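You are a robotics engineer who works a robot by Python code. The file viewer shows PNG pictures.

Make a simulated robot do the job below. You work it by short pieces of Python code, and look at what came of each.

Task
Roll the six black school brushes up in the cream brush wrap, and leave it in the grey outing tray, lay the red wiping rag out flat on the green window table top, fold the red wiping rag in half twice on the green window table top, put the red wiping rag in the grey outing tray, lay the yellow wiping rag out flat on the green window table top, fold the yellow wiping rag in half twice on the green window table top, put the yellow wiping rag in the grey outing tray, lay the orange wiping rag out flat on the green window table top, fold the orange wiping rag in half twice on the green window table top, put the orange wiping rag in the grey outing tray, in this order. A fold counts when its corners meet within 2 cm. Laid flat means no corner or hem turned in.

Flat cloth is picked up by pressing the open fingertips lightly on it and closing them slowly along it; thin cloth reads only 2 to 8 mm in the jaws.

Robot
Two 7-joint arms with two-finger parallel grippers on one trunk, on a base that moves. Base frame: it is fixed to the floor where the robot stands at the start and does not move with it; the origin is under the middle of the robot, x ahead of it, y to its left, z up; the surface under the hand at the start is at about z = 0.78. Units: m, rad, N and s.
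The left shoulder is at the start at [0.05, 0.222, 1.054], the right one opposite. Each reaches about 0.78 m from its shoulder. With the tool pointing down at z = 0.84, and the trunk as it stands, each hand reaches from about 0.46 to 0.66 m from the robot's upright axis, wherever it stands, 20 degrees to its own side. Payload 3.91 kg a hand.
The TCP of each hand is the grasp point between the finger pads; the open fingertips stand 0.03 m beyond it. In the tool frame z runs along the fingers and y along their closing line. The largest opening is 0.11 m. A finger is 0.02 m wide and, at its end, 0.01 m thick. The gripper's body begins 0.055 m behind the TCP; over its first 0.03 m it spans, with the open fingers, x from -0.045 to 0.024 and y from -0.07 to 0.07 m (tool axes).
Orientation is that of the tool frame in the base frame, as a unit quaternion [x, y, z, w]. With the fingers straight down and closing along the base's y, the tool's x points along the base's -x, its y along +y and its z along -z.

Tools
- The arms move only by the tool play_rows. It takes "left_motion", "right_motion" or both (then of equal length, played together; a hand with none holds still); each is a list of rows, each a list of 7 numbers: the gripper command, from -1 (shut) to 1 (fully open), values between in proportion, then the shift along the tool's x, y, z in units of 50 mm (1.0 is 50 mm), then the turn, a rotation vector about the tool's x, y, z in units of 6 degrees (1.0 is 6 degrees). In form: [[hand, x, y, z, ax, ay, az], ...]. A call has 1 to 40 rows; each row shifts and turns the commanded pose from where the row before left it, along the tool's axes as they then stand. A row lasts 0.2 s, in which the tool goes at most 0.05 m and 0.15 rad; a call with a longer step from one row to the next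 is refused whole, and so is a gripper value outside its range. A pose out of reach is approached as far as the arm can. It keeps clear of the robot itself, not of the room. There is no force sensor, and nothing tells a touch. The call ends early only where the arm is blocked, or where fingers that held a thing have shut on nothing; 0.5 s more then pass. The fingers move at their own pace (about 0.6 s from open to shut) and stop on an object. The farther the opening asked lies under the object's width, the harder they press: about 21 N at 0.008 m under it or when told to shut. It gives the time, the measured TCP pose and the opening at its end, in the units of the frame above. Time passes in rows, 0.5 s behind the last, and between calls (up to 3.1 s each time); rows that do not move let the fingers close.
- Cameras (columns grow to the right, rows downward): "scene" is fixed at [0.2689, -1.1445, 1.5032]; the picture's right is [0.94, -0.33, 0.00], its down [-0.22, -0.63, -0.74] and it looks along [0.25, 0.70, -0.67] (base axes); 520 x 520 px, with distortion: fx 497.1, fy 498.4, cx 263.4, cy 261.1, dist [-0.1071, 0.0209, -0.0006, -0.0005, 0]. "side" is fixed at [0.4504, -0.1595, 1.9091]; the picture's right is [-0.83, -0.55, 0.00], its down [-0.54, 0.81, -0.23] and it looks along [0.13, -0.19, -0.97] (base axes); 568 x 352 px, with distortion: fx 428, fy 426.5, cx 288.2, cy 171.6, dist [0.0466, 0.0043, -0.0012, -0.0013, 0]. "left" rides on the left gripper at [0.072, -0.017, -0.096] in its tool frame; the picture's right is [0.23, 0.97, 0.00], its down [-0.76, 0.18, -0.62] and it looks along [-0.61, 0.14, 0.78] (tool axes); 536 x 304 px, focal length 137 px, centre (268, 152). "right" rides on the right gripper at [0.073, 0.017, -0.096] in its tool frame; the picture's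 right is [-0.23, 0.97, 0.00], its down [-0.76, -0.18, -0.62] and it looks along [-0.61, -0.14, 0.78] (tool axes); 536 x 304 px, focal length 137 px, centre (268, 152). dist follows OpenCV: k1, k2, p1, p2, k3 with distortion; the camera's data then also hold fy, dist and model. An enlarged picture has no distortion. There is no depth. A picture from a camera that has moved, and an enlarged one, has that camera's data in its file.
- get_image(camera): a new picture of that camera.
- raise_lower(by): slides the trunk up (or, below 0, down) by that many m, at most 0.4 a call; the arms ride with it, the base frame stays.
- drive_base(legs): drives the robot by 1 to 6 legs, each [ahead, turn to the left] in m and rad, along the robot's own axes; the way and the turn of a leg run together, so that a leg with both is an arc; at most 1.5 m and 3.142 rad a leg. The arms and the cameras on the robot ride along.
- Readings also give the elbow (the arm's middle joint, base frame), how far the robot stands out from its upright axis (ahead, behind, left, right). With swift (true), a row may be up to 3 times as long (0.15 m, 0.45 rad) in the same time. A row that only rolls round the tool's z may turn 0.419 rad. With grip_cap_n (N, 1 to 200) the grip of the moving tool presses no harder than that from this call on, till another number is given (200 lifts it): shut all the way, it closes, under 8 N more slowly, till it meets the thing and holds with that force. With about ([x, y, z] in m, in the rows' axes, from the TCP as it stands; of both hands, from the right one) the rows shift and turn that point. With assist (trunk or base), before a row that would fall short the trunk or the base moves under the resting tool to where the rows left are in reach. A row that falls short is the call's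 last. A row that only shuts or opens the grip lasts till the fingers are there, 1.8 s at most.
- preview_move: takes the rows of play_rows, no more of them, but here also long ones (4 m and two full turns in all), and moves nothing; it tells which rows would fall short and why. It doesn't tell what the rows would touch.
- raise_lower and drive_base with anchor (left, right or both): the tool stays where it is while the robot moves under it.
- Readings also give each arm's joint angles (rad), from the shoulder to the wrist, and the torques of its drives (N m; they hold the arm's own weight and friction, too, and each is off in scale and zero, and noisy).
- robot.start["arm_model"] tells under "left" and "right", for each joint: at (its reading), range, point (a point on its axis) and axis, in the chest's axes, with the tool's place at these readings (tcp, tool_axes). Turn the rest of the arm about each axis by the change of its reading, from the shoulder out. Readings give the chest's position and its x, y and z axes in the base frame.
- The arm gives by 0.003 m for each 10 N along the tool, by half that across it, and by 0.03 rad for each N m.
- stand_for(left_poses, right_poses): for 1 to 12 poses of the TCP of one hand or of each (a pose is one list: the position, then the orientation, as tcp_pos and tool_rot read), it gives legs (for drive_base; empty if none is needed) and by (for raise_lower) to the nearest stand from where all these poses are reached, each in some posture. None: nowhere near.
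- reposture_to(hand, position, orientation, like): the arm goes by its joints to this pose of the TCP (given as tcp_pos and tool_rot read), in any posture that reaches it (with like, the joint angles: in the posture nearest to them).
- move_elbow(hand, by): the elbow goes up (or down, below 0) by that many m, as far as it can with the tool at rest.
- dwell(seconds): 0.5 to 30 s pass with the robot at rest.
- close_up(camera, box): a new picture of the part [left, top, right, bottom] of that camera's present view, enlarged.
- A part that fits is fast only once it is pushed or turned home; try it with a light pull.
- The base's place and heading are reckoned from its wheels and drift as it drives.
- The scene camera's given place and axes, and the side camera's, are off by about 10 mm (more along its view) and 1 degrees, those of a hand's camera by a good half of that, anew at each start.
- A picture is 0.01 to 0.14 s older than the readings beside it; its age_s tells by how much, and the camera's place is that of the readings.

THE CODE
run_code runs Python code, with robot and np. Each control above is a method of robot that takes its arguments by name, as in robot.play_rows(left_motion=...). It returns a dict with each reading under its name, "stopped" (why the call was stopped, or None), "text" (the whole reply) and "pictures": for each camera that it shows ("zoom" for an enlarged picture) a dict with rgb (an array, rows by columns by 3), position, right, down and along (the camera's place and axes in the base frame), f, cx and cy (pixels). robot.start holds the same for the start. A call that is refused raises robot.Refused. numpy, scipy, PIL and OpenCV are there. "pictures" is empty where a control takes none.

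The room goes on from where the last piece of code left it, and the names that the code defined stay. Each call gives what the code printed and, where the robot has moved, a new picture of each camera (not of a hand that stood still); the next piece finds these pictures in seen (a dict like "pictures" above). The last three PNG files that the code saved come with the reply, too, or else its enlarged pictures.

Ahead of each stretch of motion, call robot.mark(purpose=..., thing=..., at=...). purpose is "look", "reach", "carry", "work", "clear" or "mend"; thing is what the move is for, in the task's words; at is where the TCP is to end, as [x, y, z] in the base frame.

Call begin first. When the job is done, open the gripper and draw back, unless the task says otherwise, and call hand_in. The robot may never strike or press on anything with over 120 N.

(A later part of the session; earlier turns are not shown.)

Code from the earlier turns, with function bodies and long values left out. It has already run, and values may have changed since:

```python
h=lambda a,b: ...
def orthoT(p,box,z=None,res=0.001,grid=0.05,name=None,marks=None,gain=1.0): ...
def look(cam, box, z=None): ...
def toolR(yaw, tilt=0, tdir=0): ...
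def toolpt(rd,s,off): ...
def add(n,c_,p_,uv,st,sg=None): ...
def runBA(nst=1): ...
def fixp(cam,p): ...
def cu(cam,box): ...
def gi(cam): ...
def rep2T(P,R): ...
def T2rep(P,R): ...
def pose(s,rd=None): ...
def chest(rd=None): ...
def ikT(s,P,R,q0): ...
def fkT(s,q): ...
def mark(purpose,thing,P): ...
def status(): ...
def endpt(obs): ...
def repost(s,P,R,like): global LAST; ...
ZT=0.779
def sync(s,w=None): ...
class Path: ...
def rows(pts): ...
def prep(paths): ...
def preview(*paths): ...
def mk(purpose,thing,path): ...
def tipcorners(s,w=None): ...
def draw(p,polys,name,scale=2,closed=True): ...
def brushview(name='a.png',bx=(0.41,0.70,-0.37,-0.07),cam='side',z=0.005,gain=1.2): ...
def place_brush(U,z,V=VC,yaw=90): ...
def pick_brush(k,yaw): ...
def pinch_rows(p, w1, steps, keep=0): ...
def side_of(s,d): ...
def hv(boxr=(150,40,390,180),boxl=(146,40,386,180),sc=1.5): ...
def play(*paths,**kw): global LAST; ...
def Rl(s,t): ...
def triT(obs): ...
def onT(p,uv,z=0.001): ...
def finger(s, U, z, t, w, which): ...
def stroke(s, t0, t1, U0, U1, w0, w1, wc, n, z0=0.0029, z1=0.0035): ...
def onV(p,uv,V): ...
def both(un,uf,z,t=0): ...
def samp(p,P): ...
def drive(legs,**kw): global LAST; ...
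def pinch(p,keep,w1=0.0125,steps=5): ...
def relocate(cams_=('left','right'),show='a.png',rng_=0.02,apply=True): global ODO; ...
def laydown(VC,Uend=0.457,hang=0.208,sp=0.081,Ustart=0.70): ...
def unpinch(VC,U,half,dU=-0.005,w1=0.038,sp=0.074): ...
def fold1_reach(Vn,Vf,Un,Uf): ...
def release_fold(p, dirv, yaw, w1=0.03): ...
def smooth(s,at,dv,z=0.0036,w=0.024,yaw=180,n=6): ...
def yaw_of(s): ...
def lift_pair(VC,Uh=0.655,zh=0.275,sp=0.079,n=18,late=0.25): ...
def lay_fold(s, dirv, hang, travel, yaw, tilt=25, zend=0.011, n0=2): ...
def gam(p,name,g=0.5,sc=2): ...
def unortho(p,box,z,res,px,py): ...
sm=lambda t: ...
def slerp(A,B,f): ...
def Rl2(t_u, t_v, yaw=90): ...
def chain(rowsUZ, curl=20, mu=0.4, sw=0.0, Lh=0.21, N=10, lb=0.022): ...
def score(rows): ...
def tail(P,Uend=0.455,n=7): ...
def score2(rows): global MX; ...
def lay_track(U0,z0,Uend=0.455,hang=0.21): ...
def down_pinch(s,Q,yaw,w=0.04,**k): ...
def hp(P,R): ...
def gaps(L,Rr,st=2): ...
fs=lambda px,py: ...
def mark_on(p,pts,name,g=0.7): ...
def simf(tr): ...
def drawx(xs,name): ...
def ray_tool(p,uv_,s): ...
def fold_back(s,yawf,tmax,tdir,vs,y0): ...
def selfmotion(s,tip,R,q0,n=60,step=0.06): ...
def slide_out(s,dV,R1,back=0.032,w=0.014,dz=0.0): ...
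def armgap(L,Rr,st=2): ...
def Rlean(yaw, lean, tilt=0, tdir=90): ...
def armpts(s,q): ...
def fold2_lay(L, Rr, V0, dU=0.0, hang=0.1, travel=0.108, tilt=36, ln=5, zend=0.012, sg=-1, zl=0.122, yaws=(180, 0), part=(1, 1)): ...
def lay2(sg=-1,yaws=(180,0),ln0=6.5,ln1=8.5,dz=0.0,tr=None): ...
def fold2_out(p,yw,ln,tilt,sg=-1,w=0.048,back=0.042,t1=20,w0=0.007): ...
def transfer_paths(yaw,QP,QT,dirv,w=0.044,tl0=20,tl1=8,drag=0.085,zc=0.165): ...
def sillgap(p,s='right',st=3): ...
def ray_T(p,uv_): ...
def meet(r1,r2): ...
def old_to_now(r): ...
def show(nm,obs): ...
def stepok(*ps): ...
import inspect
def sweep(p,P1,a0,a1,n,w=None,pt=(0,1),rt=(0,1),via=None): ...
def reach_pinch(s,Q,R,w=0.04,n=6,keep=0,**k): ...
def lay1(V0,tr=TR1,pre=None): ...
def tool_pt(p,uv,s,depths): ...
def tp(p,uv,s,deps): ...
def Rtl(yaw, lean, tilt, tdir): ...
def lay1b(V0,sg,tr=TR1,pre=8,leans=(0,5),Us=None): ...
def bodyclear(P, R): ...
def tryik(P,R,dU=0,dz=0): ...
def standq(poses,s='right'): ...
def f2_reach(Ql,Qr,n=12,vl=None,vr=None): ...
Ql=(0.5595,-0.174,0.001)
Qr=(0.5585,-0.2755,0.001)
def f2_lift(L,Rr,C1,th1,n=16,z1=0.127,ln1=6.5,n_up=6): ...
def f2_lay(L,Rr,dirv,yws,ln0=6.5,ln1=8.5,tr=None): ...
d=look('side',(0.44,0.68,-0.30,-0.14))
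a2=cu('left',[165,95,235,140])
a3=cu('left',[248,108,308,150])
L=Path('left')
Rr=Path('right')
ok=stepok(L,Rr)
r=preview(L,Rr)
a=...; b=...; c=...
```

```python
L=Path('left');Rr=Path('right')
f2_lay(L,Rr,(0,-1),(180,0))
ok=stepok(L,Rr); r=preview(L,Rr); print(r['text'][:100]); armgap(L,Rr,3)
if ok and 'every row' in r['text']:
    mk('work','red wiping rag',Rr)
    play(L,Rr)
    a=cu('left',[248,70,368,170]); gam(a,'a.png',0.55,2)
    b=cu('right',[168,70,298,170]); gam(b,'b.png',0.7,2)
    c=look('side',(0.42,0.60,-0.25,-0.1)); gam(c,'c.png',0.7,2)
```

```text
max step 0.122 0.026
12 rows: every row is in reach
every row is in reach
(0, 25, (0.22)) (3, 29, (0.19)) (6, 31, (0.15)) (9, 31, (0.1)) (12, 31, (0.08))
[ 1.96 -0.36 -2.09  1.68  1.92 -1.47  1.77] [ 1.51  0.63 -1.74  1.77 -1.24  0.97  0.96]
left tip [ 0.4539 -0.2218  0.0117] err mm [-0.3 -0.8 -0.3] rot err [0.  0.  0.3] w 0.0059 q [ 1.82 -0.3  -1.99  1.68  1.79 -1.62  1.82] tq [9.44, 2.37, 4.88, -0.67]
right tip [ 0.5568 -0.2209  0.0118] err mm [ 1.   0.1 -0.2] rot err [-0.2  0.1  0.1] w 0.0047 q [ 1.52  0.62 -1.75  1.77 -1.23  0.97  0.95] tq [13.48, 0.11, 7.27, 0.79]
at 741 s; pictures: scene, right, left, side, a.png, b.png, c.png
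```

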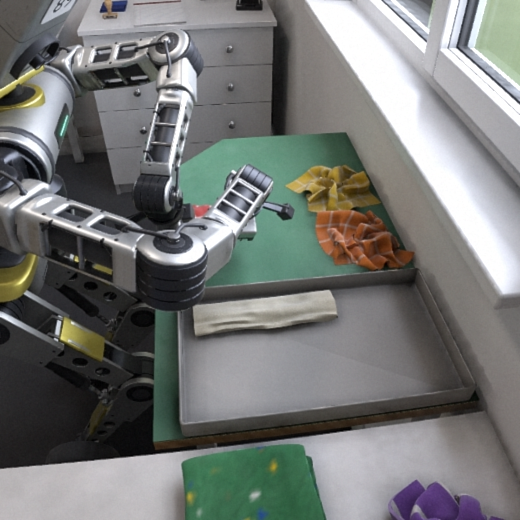

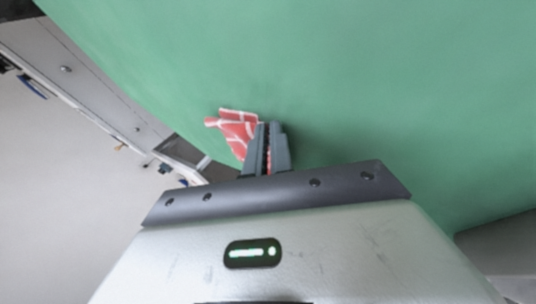

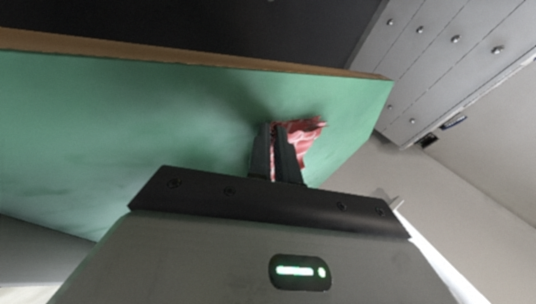

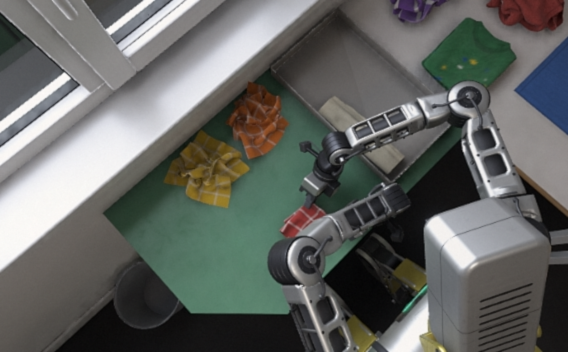

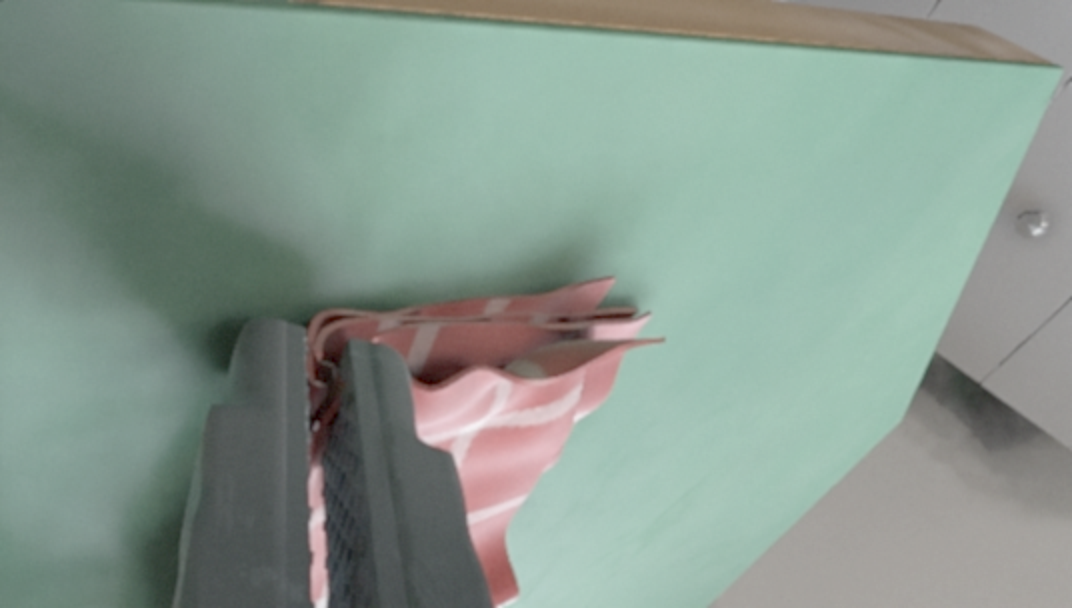

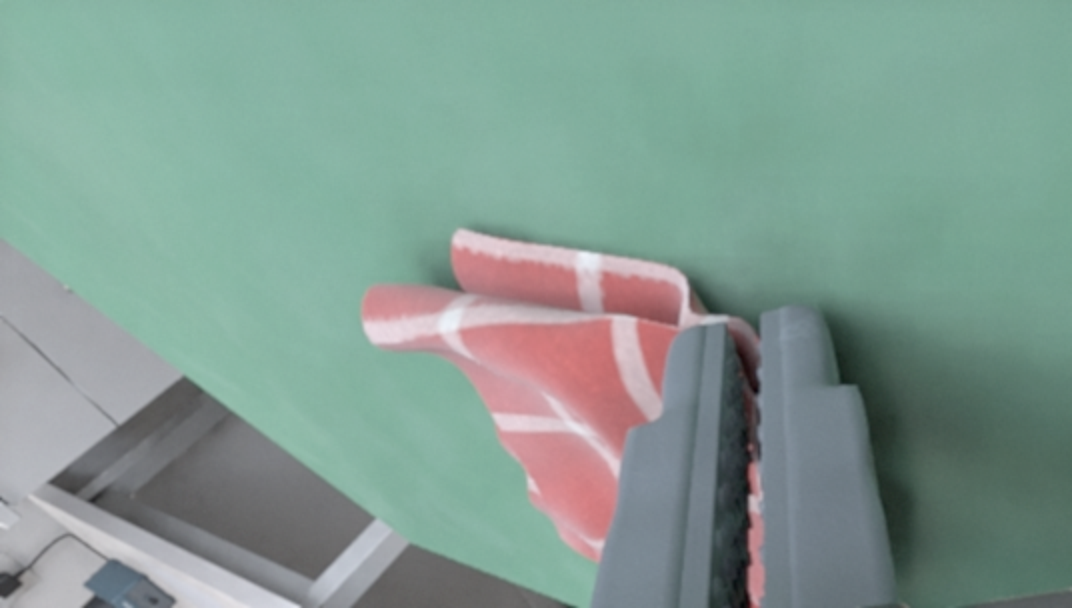

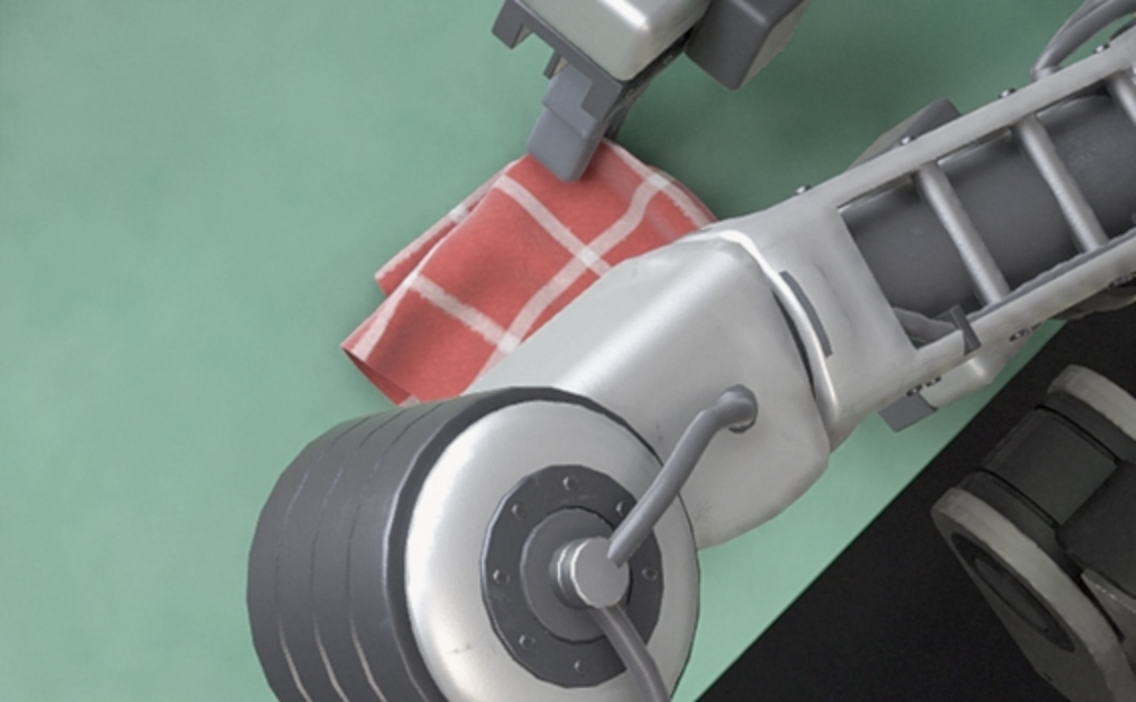

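```python
L=Path('left');Rr=Path('right')
fold2_out(L,180,8.5,31);fold2_out(Rr,0,8.5,31)
print([(x[0].round(3).tolist(),round(x[2],3)) for x in L.pts])
L.to((0.44,-0.17,0.085),toolR(150),0.075,n=12,via=[(0.44,-0.255,0.075)])
Rr.to((0.57,-0.33,0.10),toolR(20),0.04,n=12,via=[(0.565,-0.29,0.07)])
ok=stepok(L,Rr); r=preview(L,Rr); print(r['text'][:200]); armgap(L,Rr,2)
```

```text
[([0.454, -0.221, 0.012], 0), ([0.454, -0.216, 0.015], 0.018), ([0.454, -0.21, 0.019], 0.033), ([0.454, -0.203, 0.023], 0.048), ([0.454, -0.203, 0.023], 0.048), ([0.454, -0.212, 0.026], np.float64(0.048)), ([0.454, -0.22, 0.029], np.float64(0.048)), ([0.454, -0.229, 0.032], np.float64(0.048)), ([0.454, -0.237, 0.035], np.float64(0.048)), ([0.454, -0.245, 0.039], np.float64(0.048))]
max step 0.052 0.012
21 rows: every row is in reach
every row is in reach
(0, 31, (0.08)) (2, 31, (0.11)) (4, 31, (0.11)) (6, 31, (0.1)) (8, 31, (0.11)) (10, 31, (0.13)) (12, 36, (0.14)) (14, 45, (0.15)) (16, 56, (0.16)) (18, 68, (0.19)) (20, 81, (0.19)) (21, 86, (0.22))
[ 1.86  0.39 -1.7   2.19  1.78 -1.4   1.23] [ 1.9   0.64 -1.82  1.87 -1.33  1.46  0.84]
at 741 s; pictures: scene, side
```

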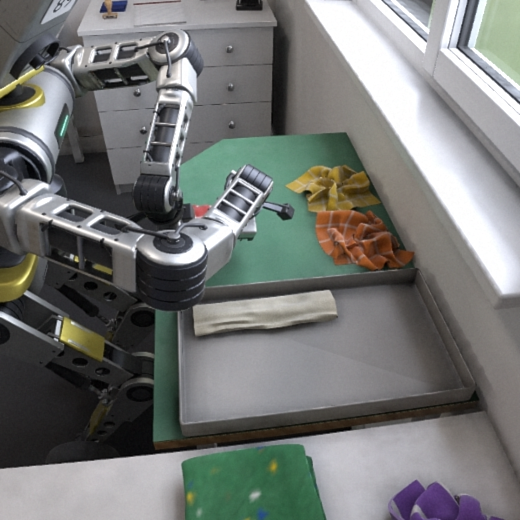

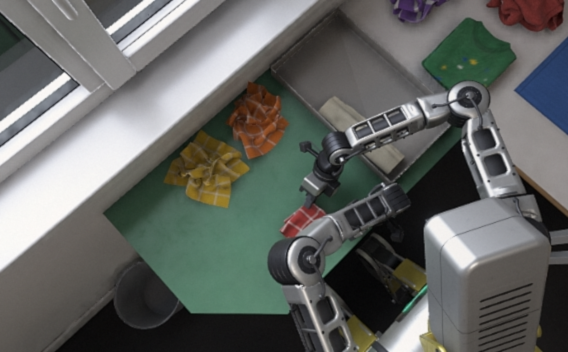

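```python
L=Path('left');Rr=Path('right')
fold2_out(L,180,8.5,31);fold2_out(Rr,0,8.5,31)
L.to((0.475,-0.16,0.065),toolR(135),0.075,n=12,via=[(0.45,-0.24,0.07)])
Rr.to((0.585,-0.36,0.14),toolR(40),0.04,n=12,via=[(0.57,-0.30,0.075)])
ok=stepok(L,Rr); r=preview(L,Rr); print(r['text'][:200]); armgap(L,Rr,2)
if ok and 'every row' in r['text']:
    mk('clear','red wiping rag',Rr)
    play(L,Rr)
    a=cu('left',[198,60,338,190]); gam(a,'a.png',0.55,2)
    c=look('scene',(0.42,0.59,-0.25,-0.11)); gam(c,'c.png',0.7,2)
    d=look('side',(0.42,0.59,-0.25,-0.11)); gam(d,'d.png',0.7,2)
```

```text
max step 0.07 0.016
21 rows: every row is in reach
every row is in reach
(0, 31, (0.08)) (2, 31, (0.11)) (4, 31, (0.11)) (6, 31, (0.1)) (8, 31, (0.11)) (10, 32, (0.13)) (12, 37, (0.14)) (14, 43, (0.17)) (16, 55, (0.2)) (18, 84, (0.2)) (20, 108, (0.2)) (21, 112, (0.28))
[ 1.82  0.43 -1.77  2.1   1.72 -1.38  0.84] [ 1.93  0.71 -1.74  1.8  -1.29  1.58  0.38]
left tip [ 0.4741 -0.1606  0.0648] err mm [-0.9 -0.6 -0.2] rot err [-0.   0.3  0.2] w 0.0756 q [ 1.81  0.43 -1.76  2.1   1.72 -1.38  0.85] tq [10.67, 0.76, 5.4, -0.87]
right tip [ 0.5855 -0.3593  0.1408] err mm [0.5 0.7 0.8] rot err [-0.3  0.   0.1] w 0.0418 q [ 1.93  0.7  -1.74  1.79 -1.29  1.58  0.38] tq [12.2, -0.48, 6.3, -0.92]
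at 745 s; pictures: scene, right, left, side, a.png, c.png, d.png
```

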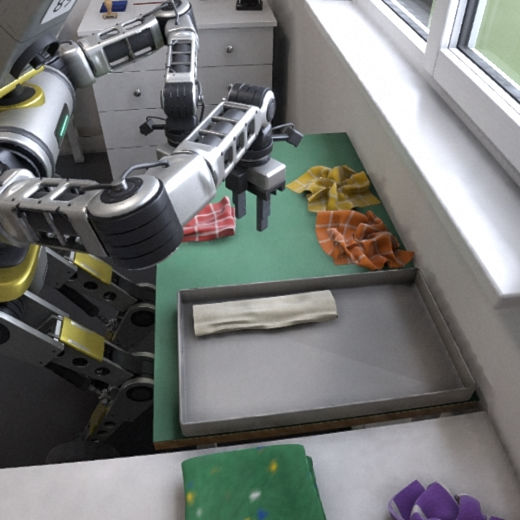

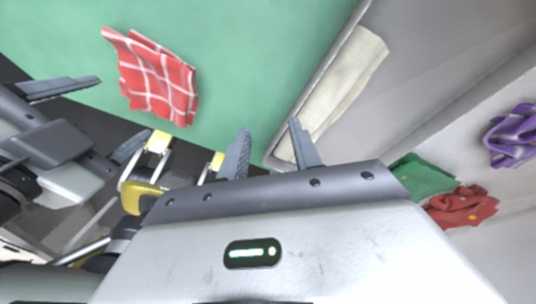

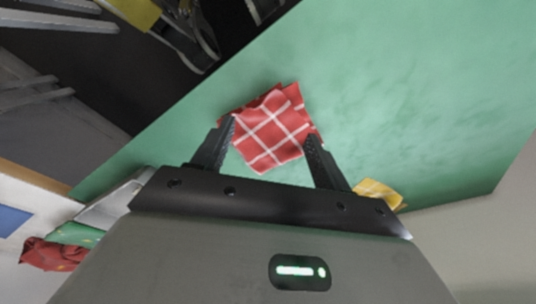

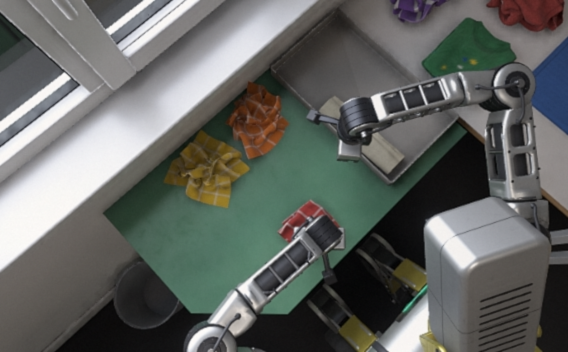

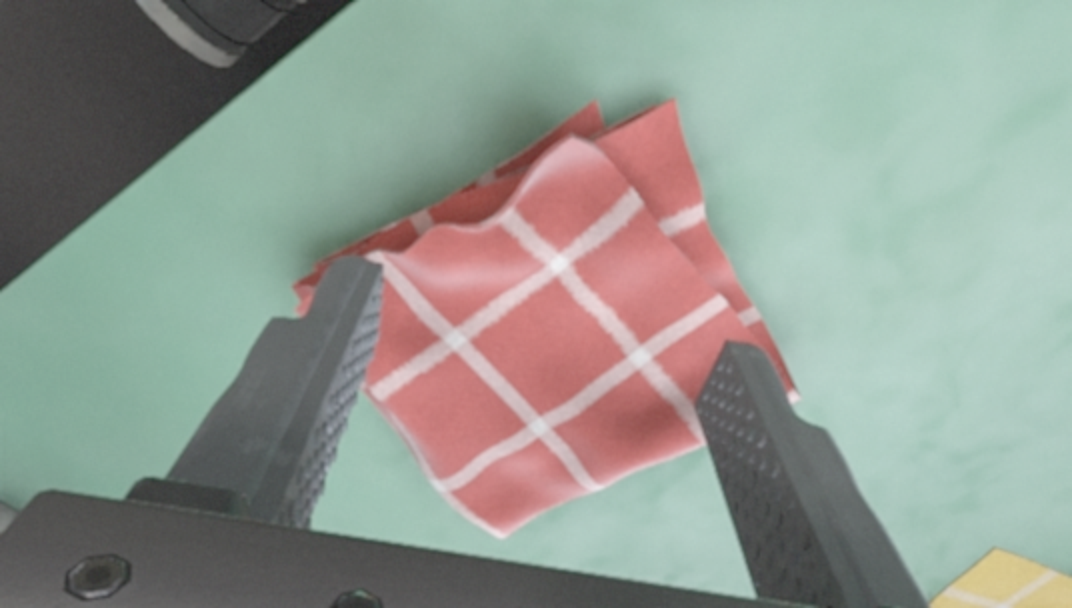

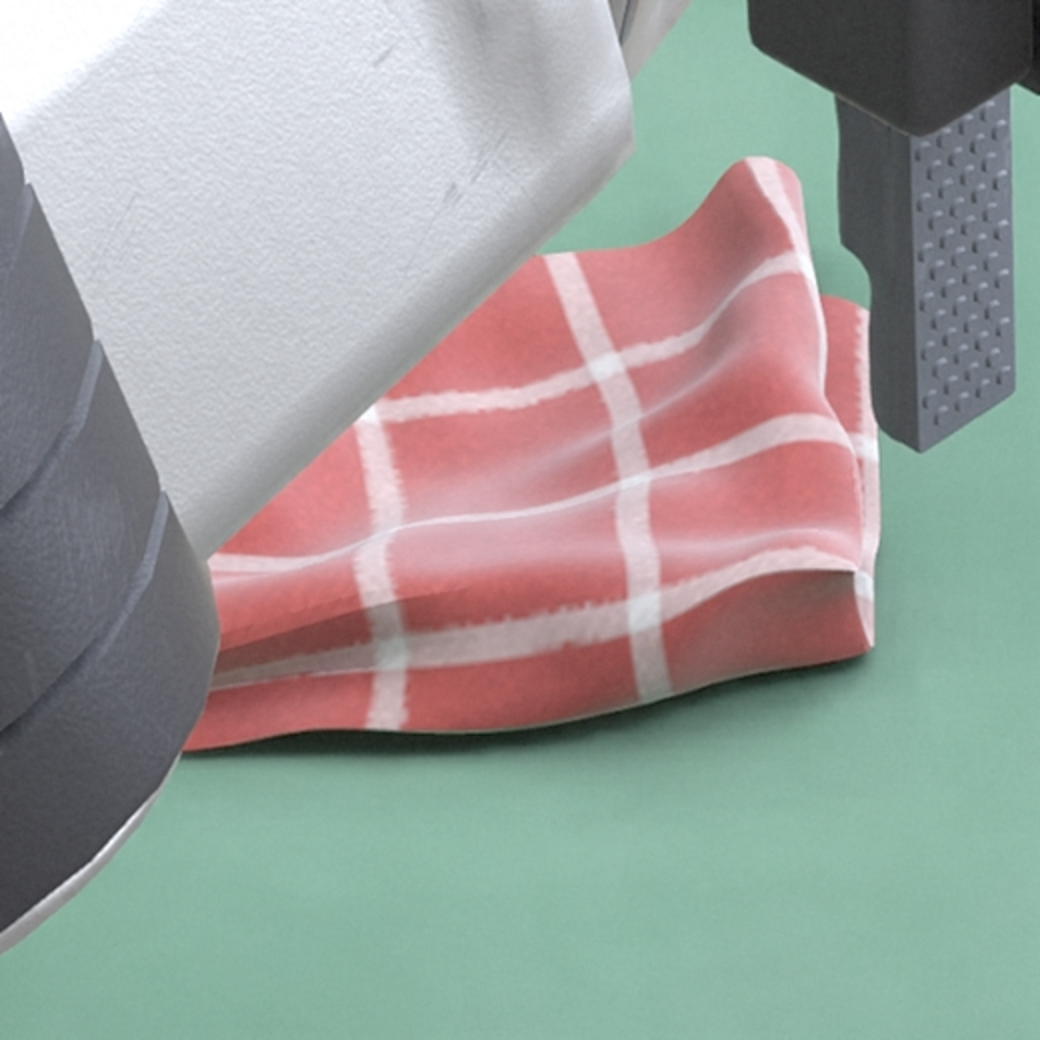

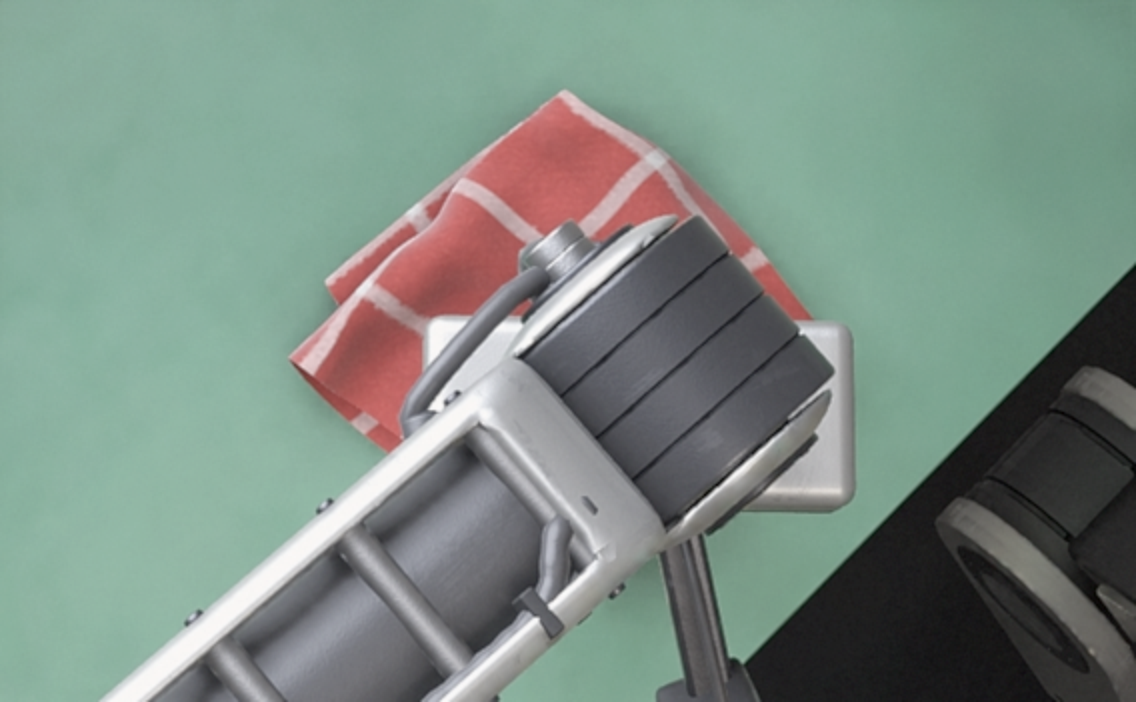

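```python
a=cu('left',[255,70,315,115]); gam(a,'a.png',0.55,2)
b=cu('right',[105,75,175,130]); gam(b,'b.png',0.8,2)
b2=cu('right',[90,15,210,135]); gam(b2,'b2.png',0.8,2)
```

```text
at 745 s; pictures: a.png, b.png, b2.png
```

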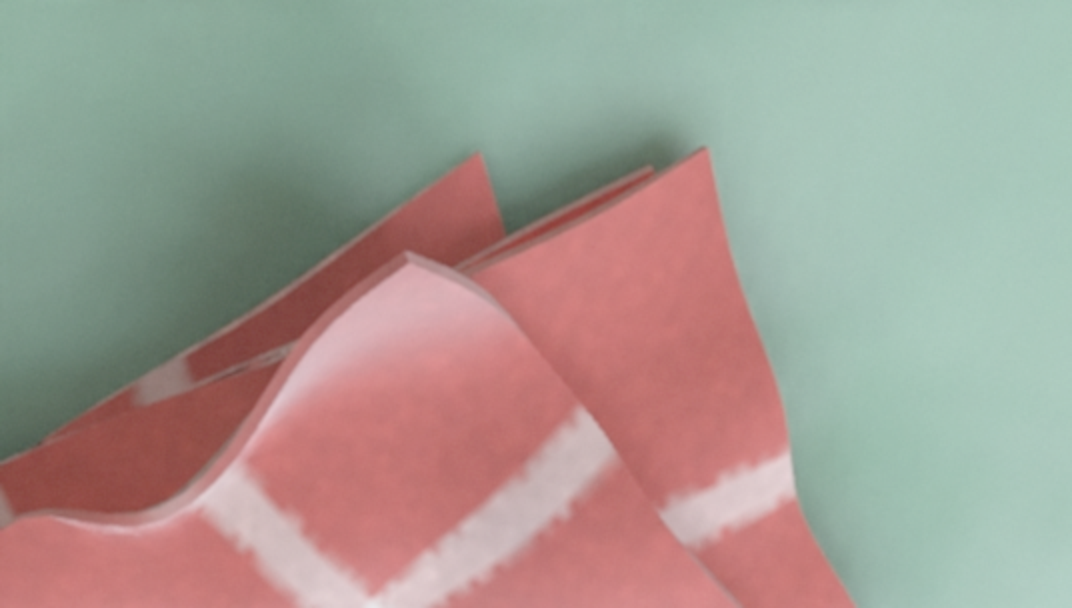

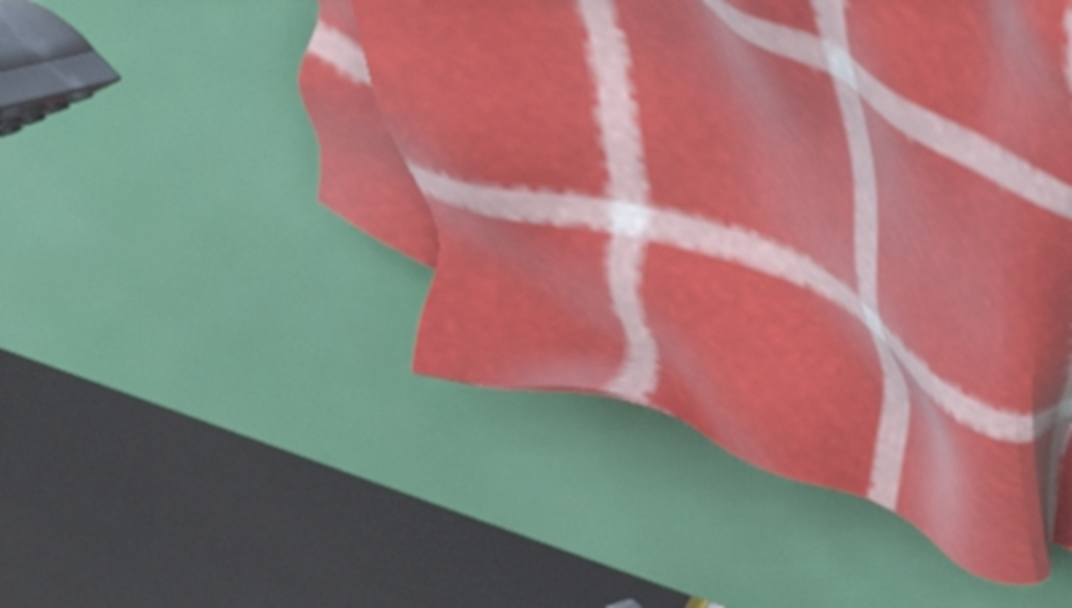

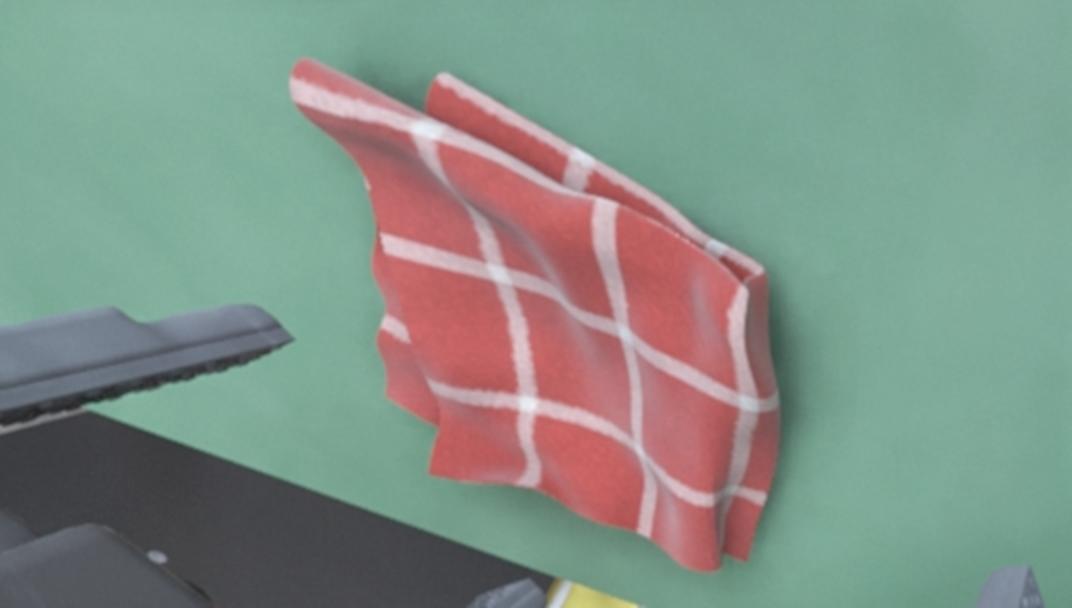

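```python
C3=triT([(a,h(409,256)),(b,h(414,372))]); C4=triT([(a,h(708,150)),(b,h(319,201))])
C2=onT(a,h(480,154),0.001); C1=onT(a,h(651,168),0.004)
print(C3,C4,C2,C1)
pts_={'c3':C3[0],'c4':C4[0],'c1':C1,'c2':C2}
import itertools
for i,j in itertools.combinations(pts_,2): print(i,j,round(float(np.linalg.norm(pts_[i]-pts_[j])),4),round(float(np.linalg.norm((pts_[i]-pts_[j])[:2])),4))
a0=cu('left',[198,60,338,190])
orthoT(a0,(0.42,0.58,-0.25,-0.10),z=ZT+0.008,res=0.0002,grid=0.01,name='e.png',gain=1.3)
orthoT(b2,(0.42,0.58,-0.25,-0.10),z=ZT+0.008,res=0.0002,grid=0.01,name='f.png')
```

```text
(array([ 0.4472, -0.1379,  0.0244]), array([0., 0.])) (array([ 0.4582, -0.1116,  0.0042]), array([0.0001, 0.0001])) [ 0.4483 -0.1297  0.001 ] [ 0.457  -0.1166  0.004 ]
c3 c4 0.0349 0.0285
c3 c1 0.0311 0.0234
c3 c2 0.0248 0.0082
c4 c1 0.0052 0.0052
c4 c2 0.0209 0.0207
c1 c2 0.016 0.0157
at 745 s; pictures: e.png, f.png
```

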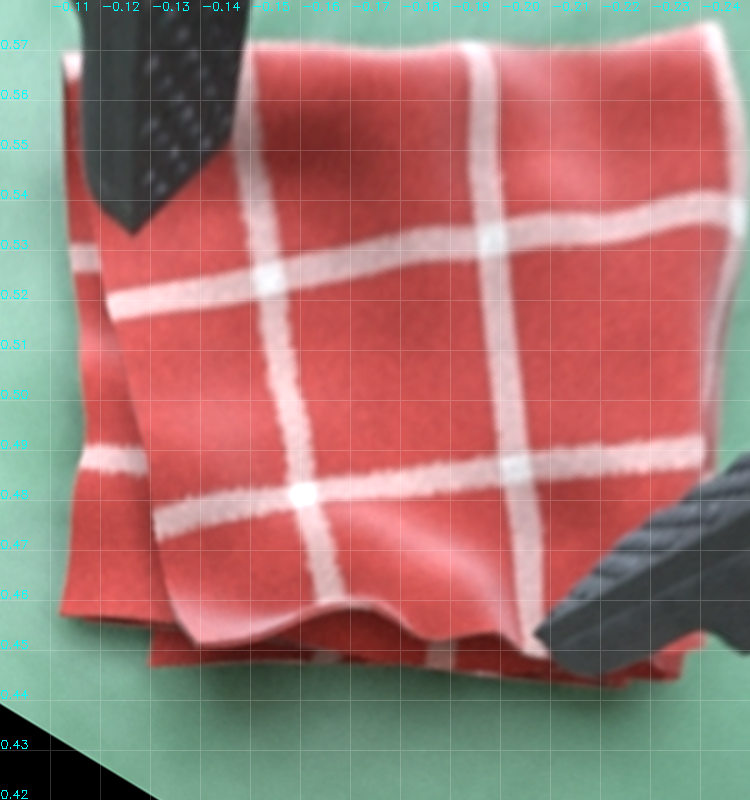

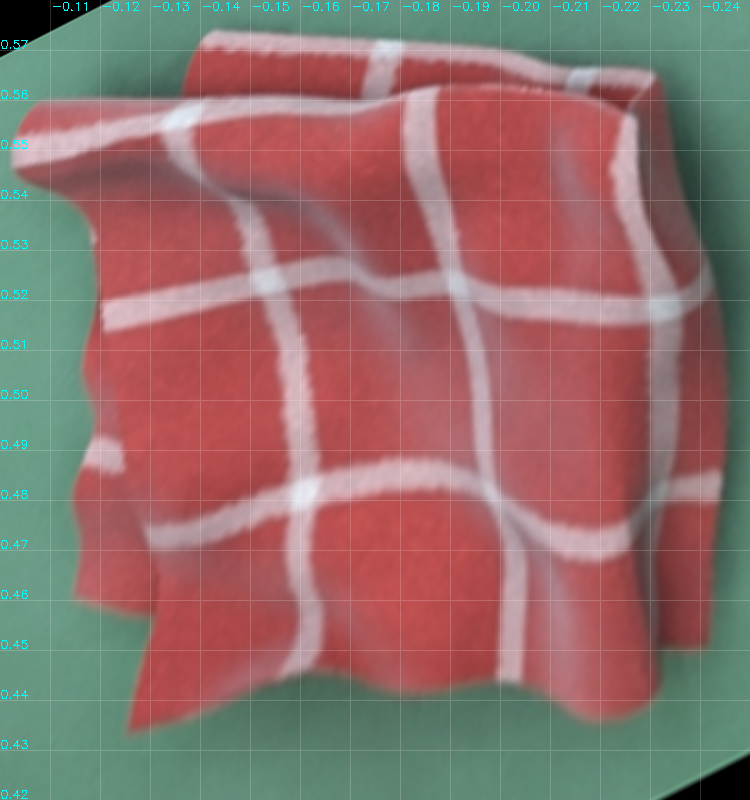

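```python
import dis
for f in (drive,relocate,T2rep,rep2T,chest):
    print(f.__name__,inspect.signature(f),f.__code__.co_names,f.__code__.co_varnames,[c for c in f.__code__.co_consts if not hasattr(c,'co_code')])
dis.dis(drive)
```

```text
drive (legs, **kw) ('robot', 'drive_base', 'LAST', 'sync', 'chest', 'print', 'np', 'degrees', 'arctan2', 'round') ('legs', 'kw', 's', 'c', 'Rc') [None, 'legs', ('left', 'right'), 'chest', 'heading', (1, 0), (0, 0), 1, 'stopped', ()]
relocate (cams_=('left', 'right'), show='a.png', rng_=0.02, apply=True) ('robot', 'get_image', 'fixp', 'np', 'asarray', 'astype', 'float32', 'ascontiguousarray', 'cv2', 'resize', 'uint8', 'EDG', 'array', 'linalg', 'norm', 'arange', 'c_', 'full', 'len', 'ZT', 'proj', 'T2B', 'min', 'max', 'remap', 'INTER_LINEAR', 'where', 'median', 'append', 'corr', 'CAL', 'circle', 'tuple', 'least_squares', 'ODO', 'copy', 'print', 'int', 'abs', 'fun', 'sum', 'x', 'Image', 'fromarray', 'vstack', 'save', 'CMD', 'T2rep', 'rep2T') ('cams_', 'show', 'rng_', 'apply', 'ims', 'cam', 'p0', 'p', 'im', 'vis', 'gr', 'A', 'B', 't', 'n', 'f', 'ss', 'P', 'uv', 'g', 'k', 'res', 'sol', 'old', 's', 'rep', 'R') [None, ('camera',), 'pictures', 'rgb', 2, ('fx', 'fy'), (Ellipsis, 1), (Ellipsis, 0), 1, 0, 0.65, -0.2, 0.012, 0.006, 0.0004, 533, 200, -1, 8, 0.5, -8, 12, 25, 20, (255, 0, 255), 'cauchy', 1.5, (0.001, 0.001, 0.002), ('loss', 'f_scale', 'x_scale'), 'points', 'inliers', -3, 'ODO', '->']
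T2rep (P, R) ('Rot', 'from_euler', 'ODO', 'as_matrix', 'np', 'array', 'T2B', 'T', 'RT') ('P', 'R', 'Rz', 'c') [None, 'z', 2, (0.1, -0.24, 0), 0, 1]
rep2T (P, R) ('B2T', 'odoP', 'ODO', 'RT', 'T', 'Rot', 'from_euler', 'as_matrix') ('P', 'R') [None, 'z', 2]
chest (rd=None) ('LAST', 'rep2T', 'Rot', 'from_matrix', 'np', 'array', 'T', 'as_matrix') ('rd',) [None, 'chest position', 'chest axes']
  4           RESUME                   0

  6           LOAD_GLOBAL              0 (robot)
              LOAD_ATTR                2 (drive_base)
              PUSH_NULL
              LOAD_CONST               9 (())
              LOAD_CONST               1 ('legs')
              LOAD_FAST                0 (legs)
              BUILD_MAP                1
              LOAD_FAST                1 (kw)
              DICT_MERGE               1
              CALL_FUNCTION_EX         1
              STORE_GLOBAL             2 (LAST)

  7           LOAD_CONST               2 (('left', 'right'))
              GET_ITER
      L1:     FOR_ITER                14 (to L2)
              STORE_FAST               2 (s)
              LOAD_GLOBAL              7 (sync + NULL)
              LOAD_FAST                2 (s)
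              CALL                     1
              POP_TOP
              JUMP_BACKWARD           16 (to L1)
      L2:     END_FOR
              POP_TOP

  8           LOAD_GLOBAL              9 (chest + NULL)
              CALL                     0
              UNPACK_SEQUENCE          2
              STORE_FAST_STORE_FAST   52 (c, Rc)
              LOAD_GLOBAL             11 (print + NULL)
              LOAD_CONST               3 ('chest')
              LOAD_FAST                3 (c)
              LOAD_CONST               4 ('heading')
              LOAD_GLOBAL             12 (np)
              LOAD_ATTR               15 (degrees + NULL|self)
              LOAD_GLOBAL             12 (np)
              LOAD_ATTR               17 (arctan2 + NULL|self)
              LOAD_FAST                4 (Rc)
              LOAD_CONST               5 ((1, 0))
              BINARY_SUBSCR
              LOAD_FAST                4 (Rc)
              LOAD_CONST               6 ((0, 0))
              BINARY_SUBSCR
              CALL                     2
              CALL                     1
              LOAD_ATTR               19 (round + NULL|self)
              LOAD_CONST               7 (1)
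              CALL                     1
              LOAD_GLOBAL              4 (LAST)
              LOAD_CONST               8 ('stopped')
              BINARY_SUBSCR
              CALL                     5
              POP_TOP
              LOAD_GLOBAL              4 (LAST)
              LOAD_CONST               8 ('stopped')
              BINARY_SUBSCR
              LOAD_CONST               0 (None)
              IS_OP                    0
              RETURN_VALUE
at 745 s; pictures: none, as the robot has not moved
```

```python
mark('reach','red wiping rag',np.array([0.305,-0.16,0.095+ZT])) if False else None
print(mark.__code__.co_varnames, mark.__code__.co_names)
p=Path('left').to((0.305,-0.16,0.065))
mk('reach','red wiping rag',p)
drive([[-0.17,0.0]])
relocate()
status()
```

```text
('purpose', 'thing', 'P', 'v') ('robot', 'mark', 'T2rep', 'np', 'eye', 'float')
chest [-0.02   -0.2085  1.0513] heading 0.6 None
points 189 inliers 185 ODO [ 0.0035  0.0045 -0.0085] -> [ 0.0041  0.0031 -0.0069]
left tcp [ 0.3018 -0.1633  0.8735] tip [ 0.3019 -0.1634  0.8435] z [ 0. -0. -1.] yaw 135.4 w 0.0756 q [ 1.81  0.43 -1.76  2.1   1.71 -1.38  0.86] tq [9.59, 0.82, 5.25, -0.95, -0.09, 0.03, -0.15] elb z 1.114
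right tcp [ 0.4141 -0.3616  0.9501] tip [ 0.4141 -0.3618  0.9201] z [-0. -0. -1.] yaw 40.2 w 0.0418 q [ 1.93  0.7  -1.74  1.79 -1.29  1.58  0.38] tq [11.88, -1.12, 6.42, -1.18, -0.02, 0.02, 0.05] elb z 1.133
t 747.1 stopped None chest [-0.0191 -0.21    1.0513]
at 747 s; pictures: scene, right, left, side, a.png
```

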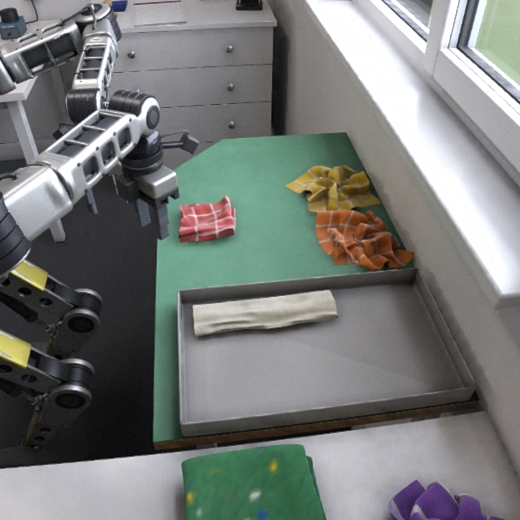

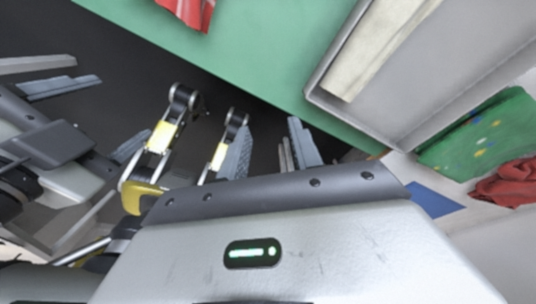

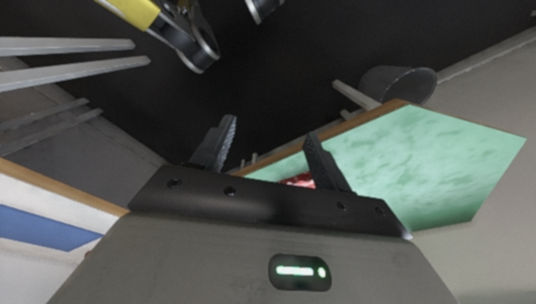

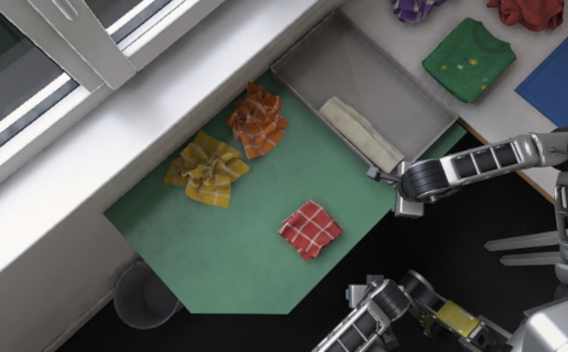

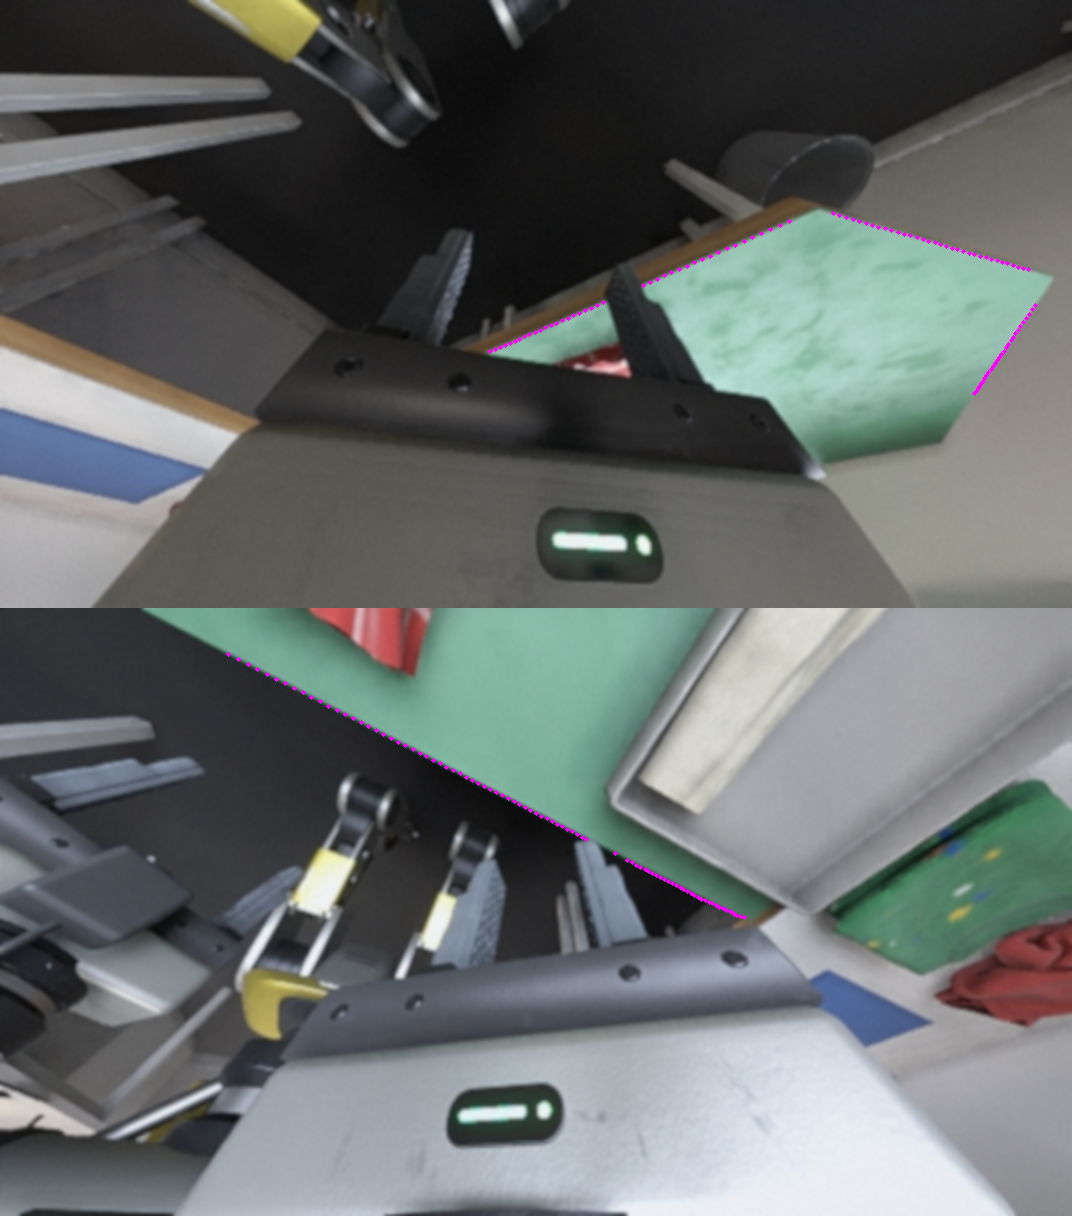

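```python
L=Path('left').to((0.435,-0.18,0.052),toolR(175,45,-5),0.075,n=11)
ok=stepok(L); r=preview(L); print(r['text'][:200]); armgap(L,Path('right'),2)
if ok and 'every row' in r['text']:
    mk('look','red wiping rag',L)
    play(L)
    a=cu('left',[188,60,348,150]); gam(a,'a.png',0.55,2)
    d=look('side',(0.42,0.59,-0.25,-0.11)); gam(d,'d.png',0.7,2)
    c=look('scene',(0.42,0.59,-0.25,-0.11)); gam(c,'c.png',0.7,2)
```

```text
max step 0.123 0.014
11 rows: every row is in reach
every row is in reach
(0, 112, (0.28)) (2, 112, (0.2)) (4, 112, (0.2)) (6, 109, (0.19)) (8, 100, (0.18)) (10, 94, (0.17)) (11, 92, (0.17))
[ 1.71  0.36 -1.94  2.14  0.71 -1.4   1.88] [ 1.93  0.7  -1.74  1.79 -1.29  1.58  0.38]
left tip [ 0.4346 -0.1804  0.0522] err mm [-0.4 -0.4  0.2] rot err [-0.   0.1  0.1] w 0.0756 q [ 1.69  0.37 -1.92  2.14  0.7  -1.42  1.87] tq [10.54, 0.2, 4.93, 0.49]
at 750 s; pictures: scene, left, side, a.png, d.png, c.png
```

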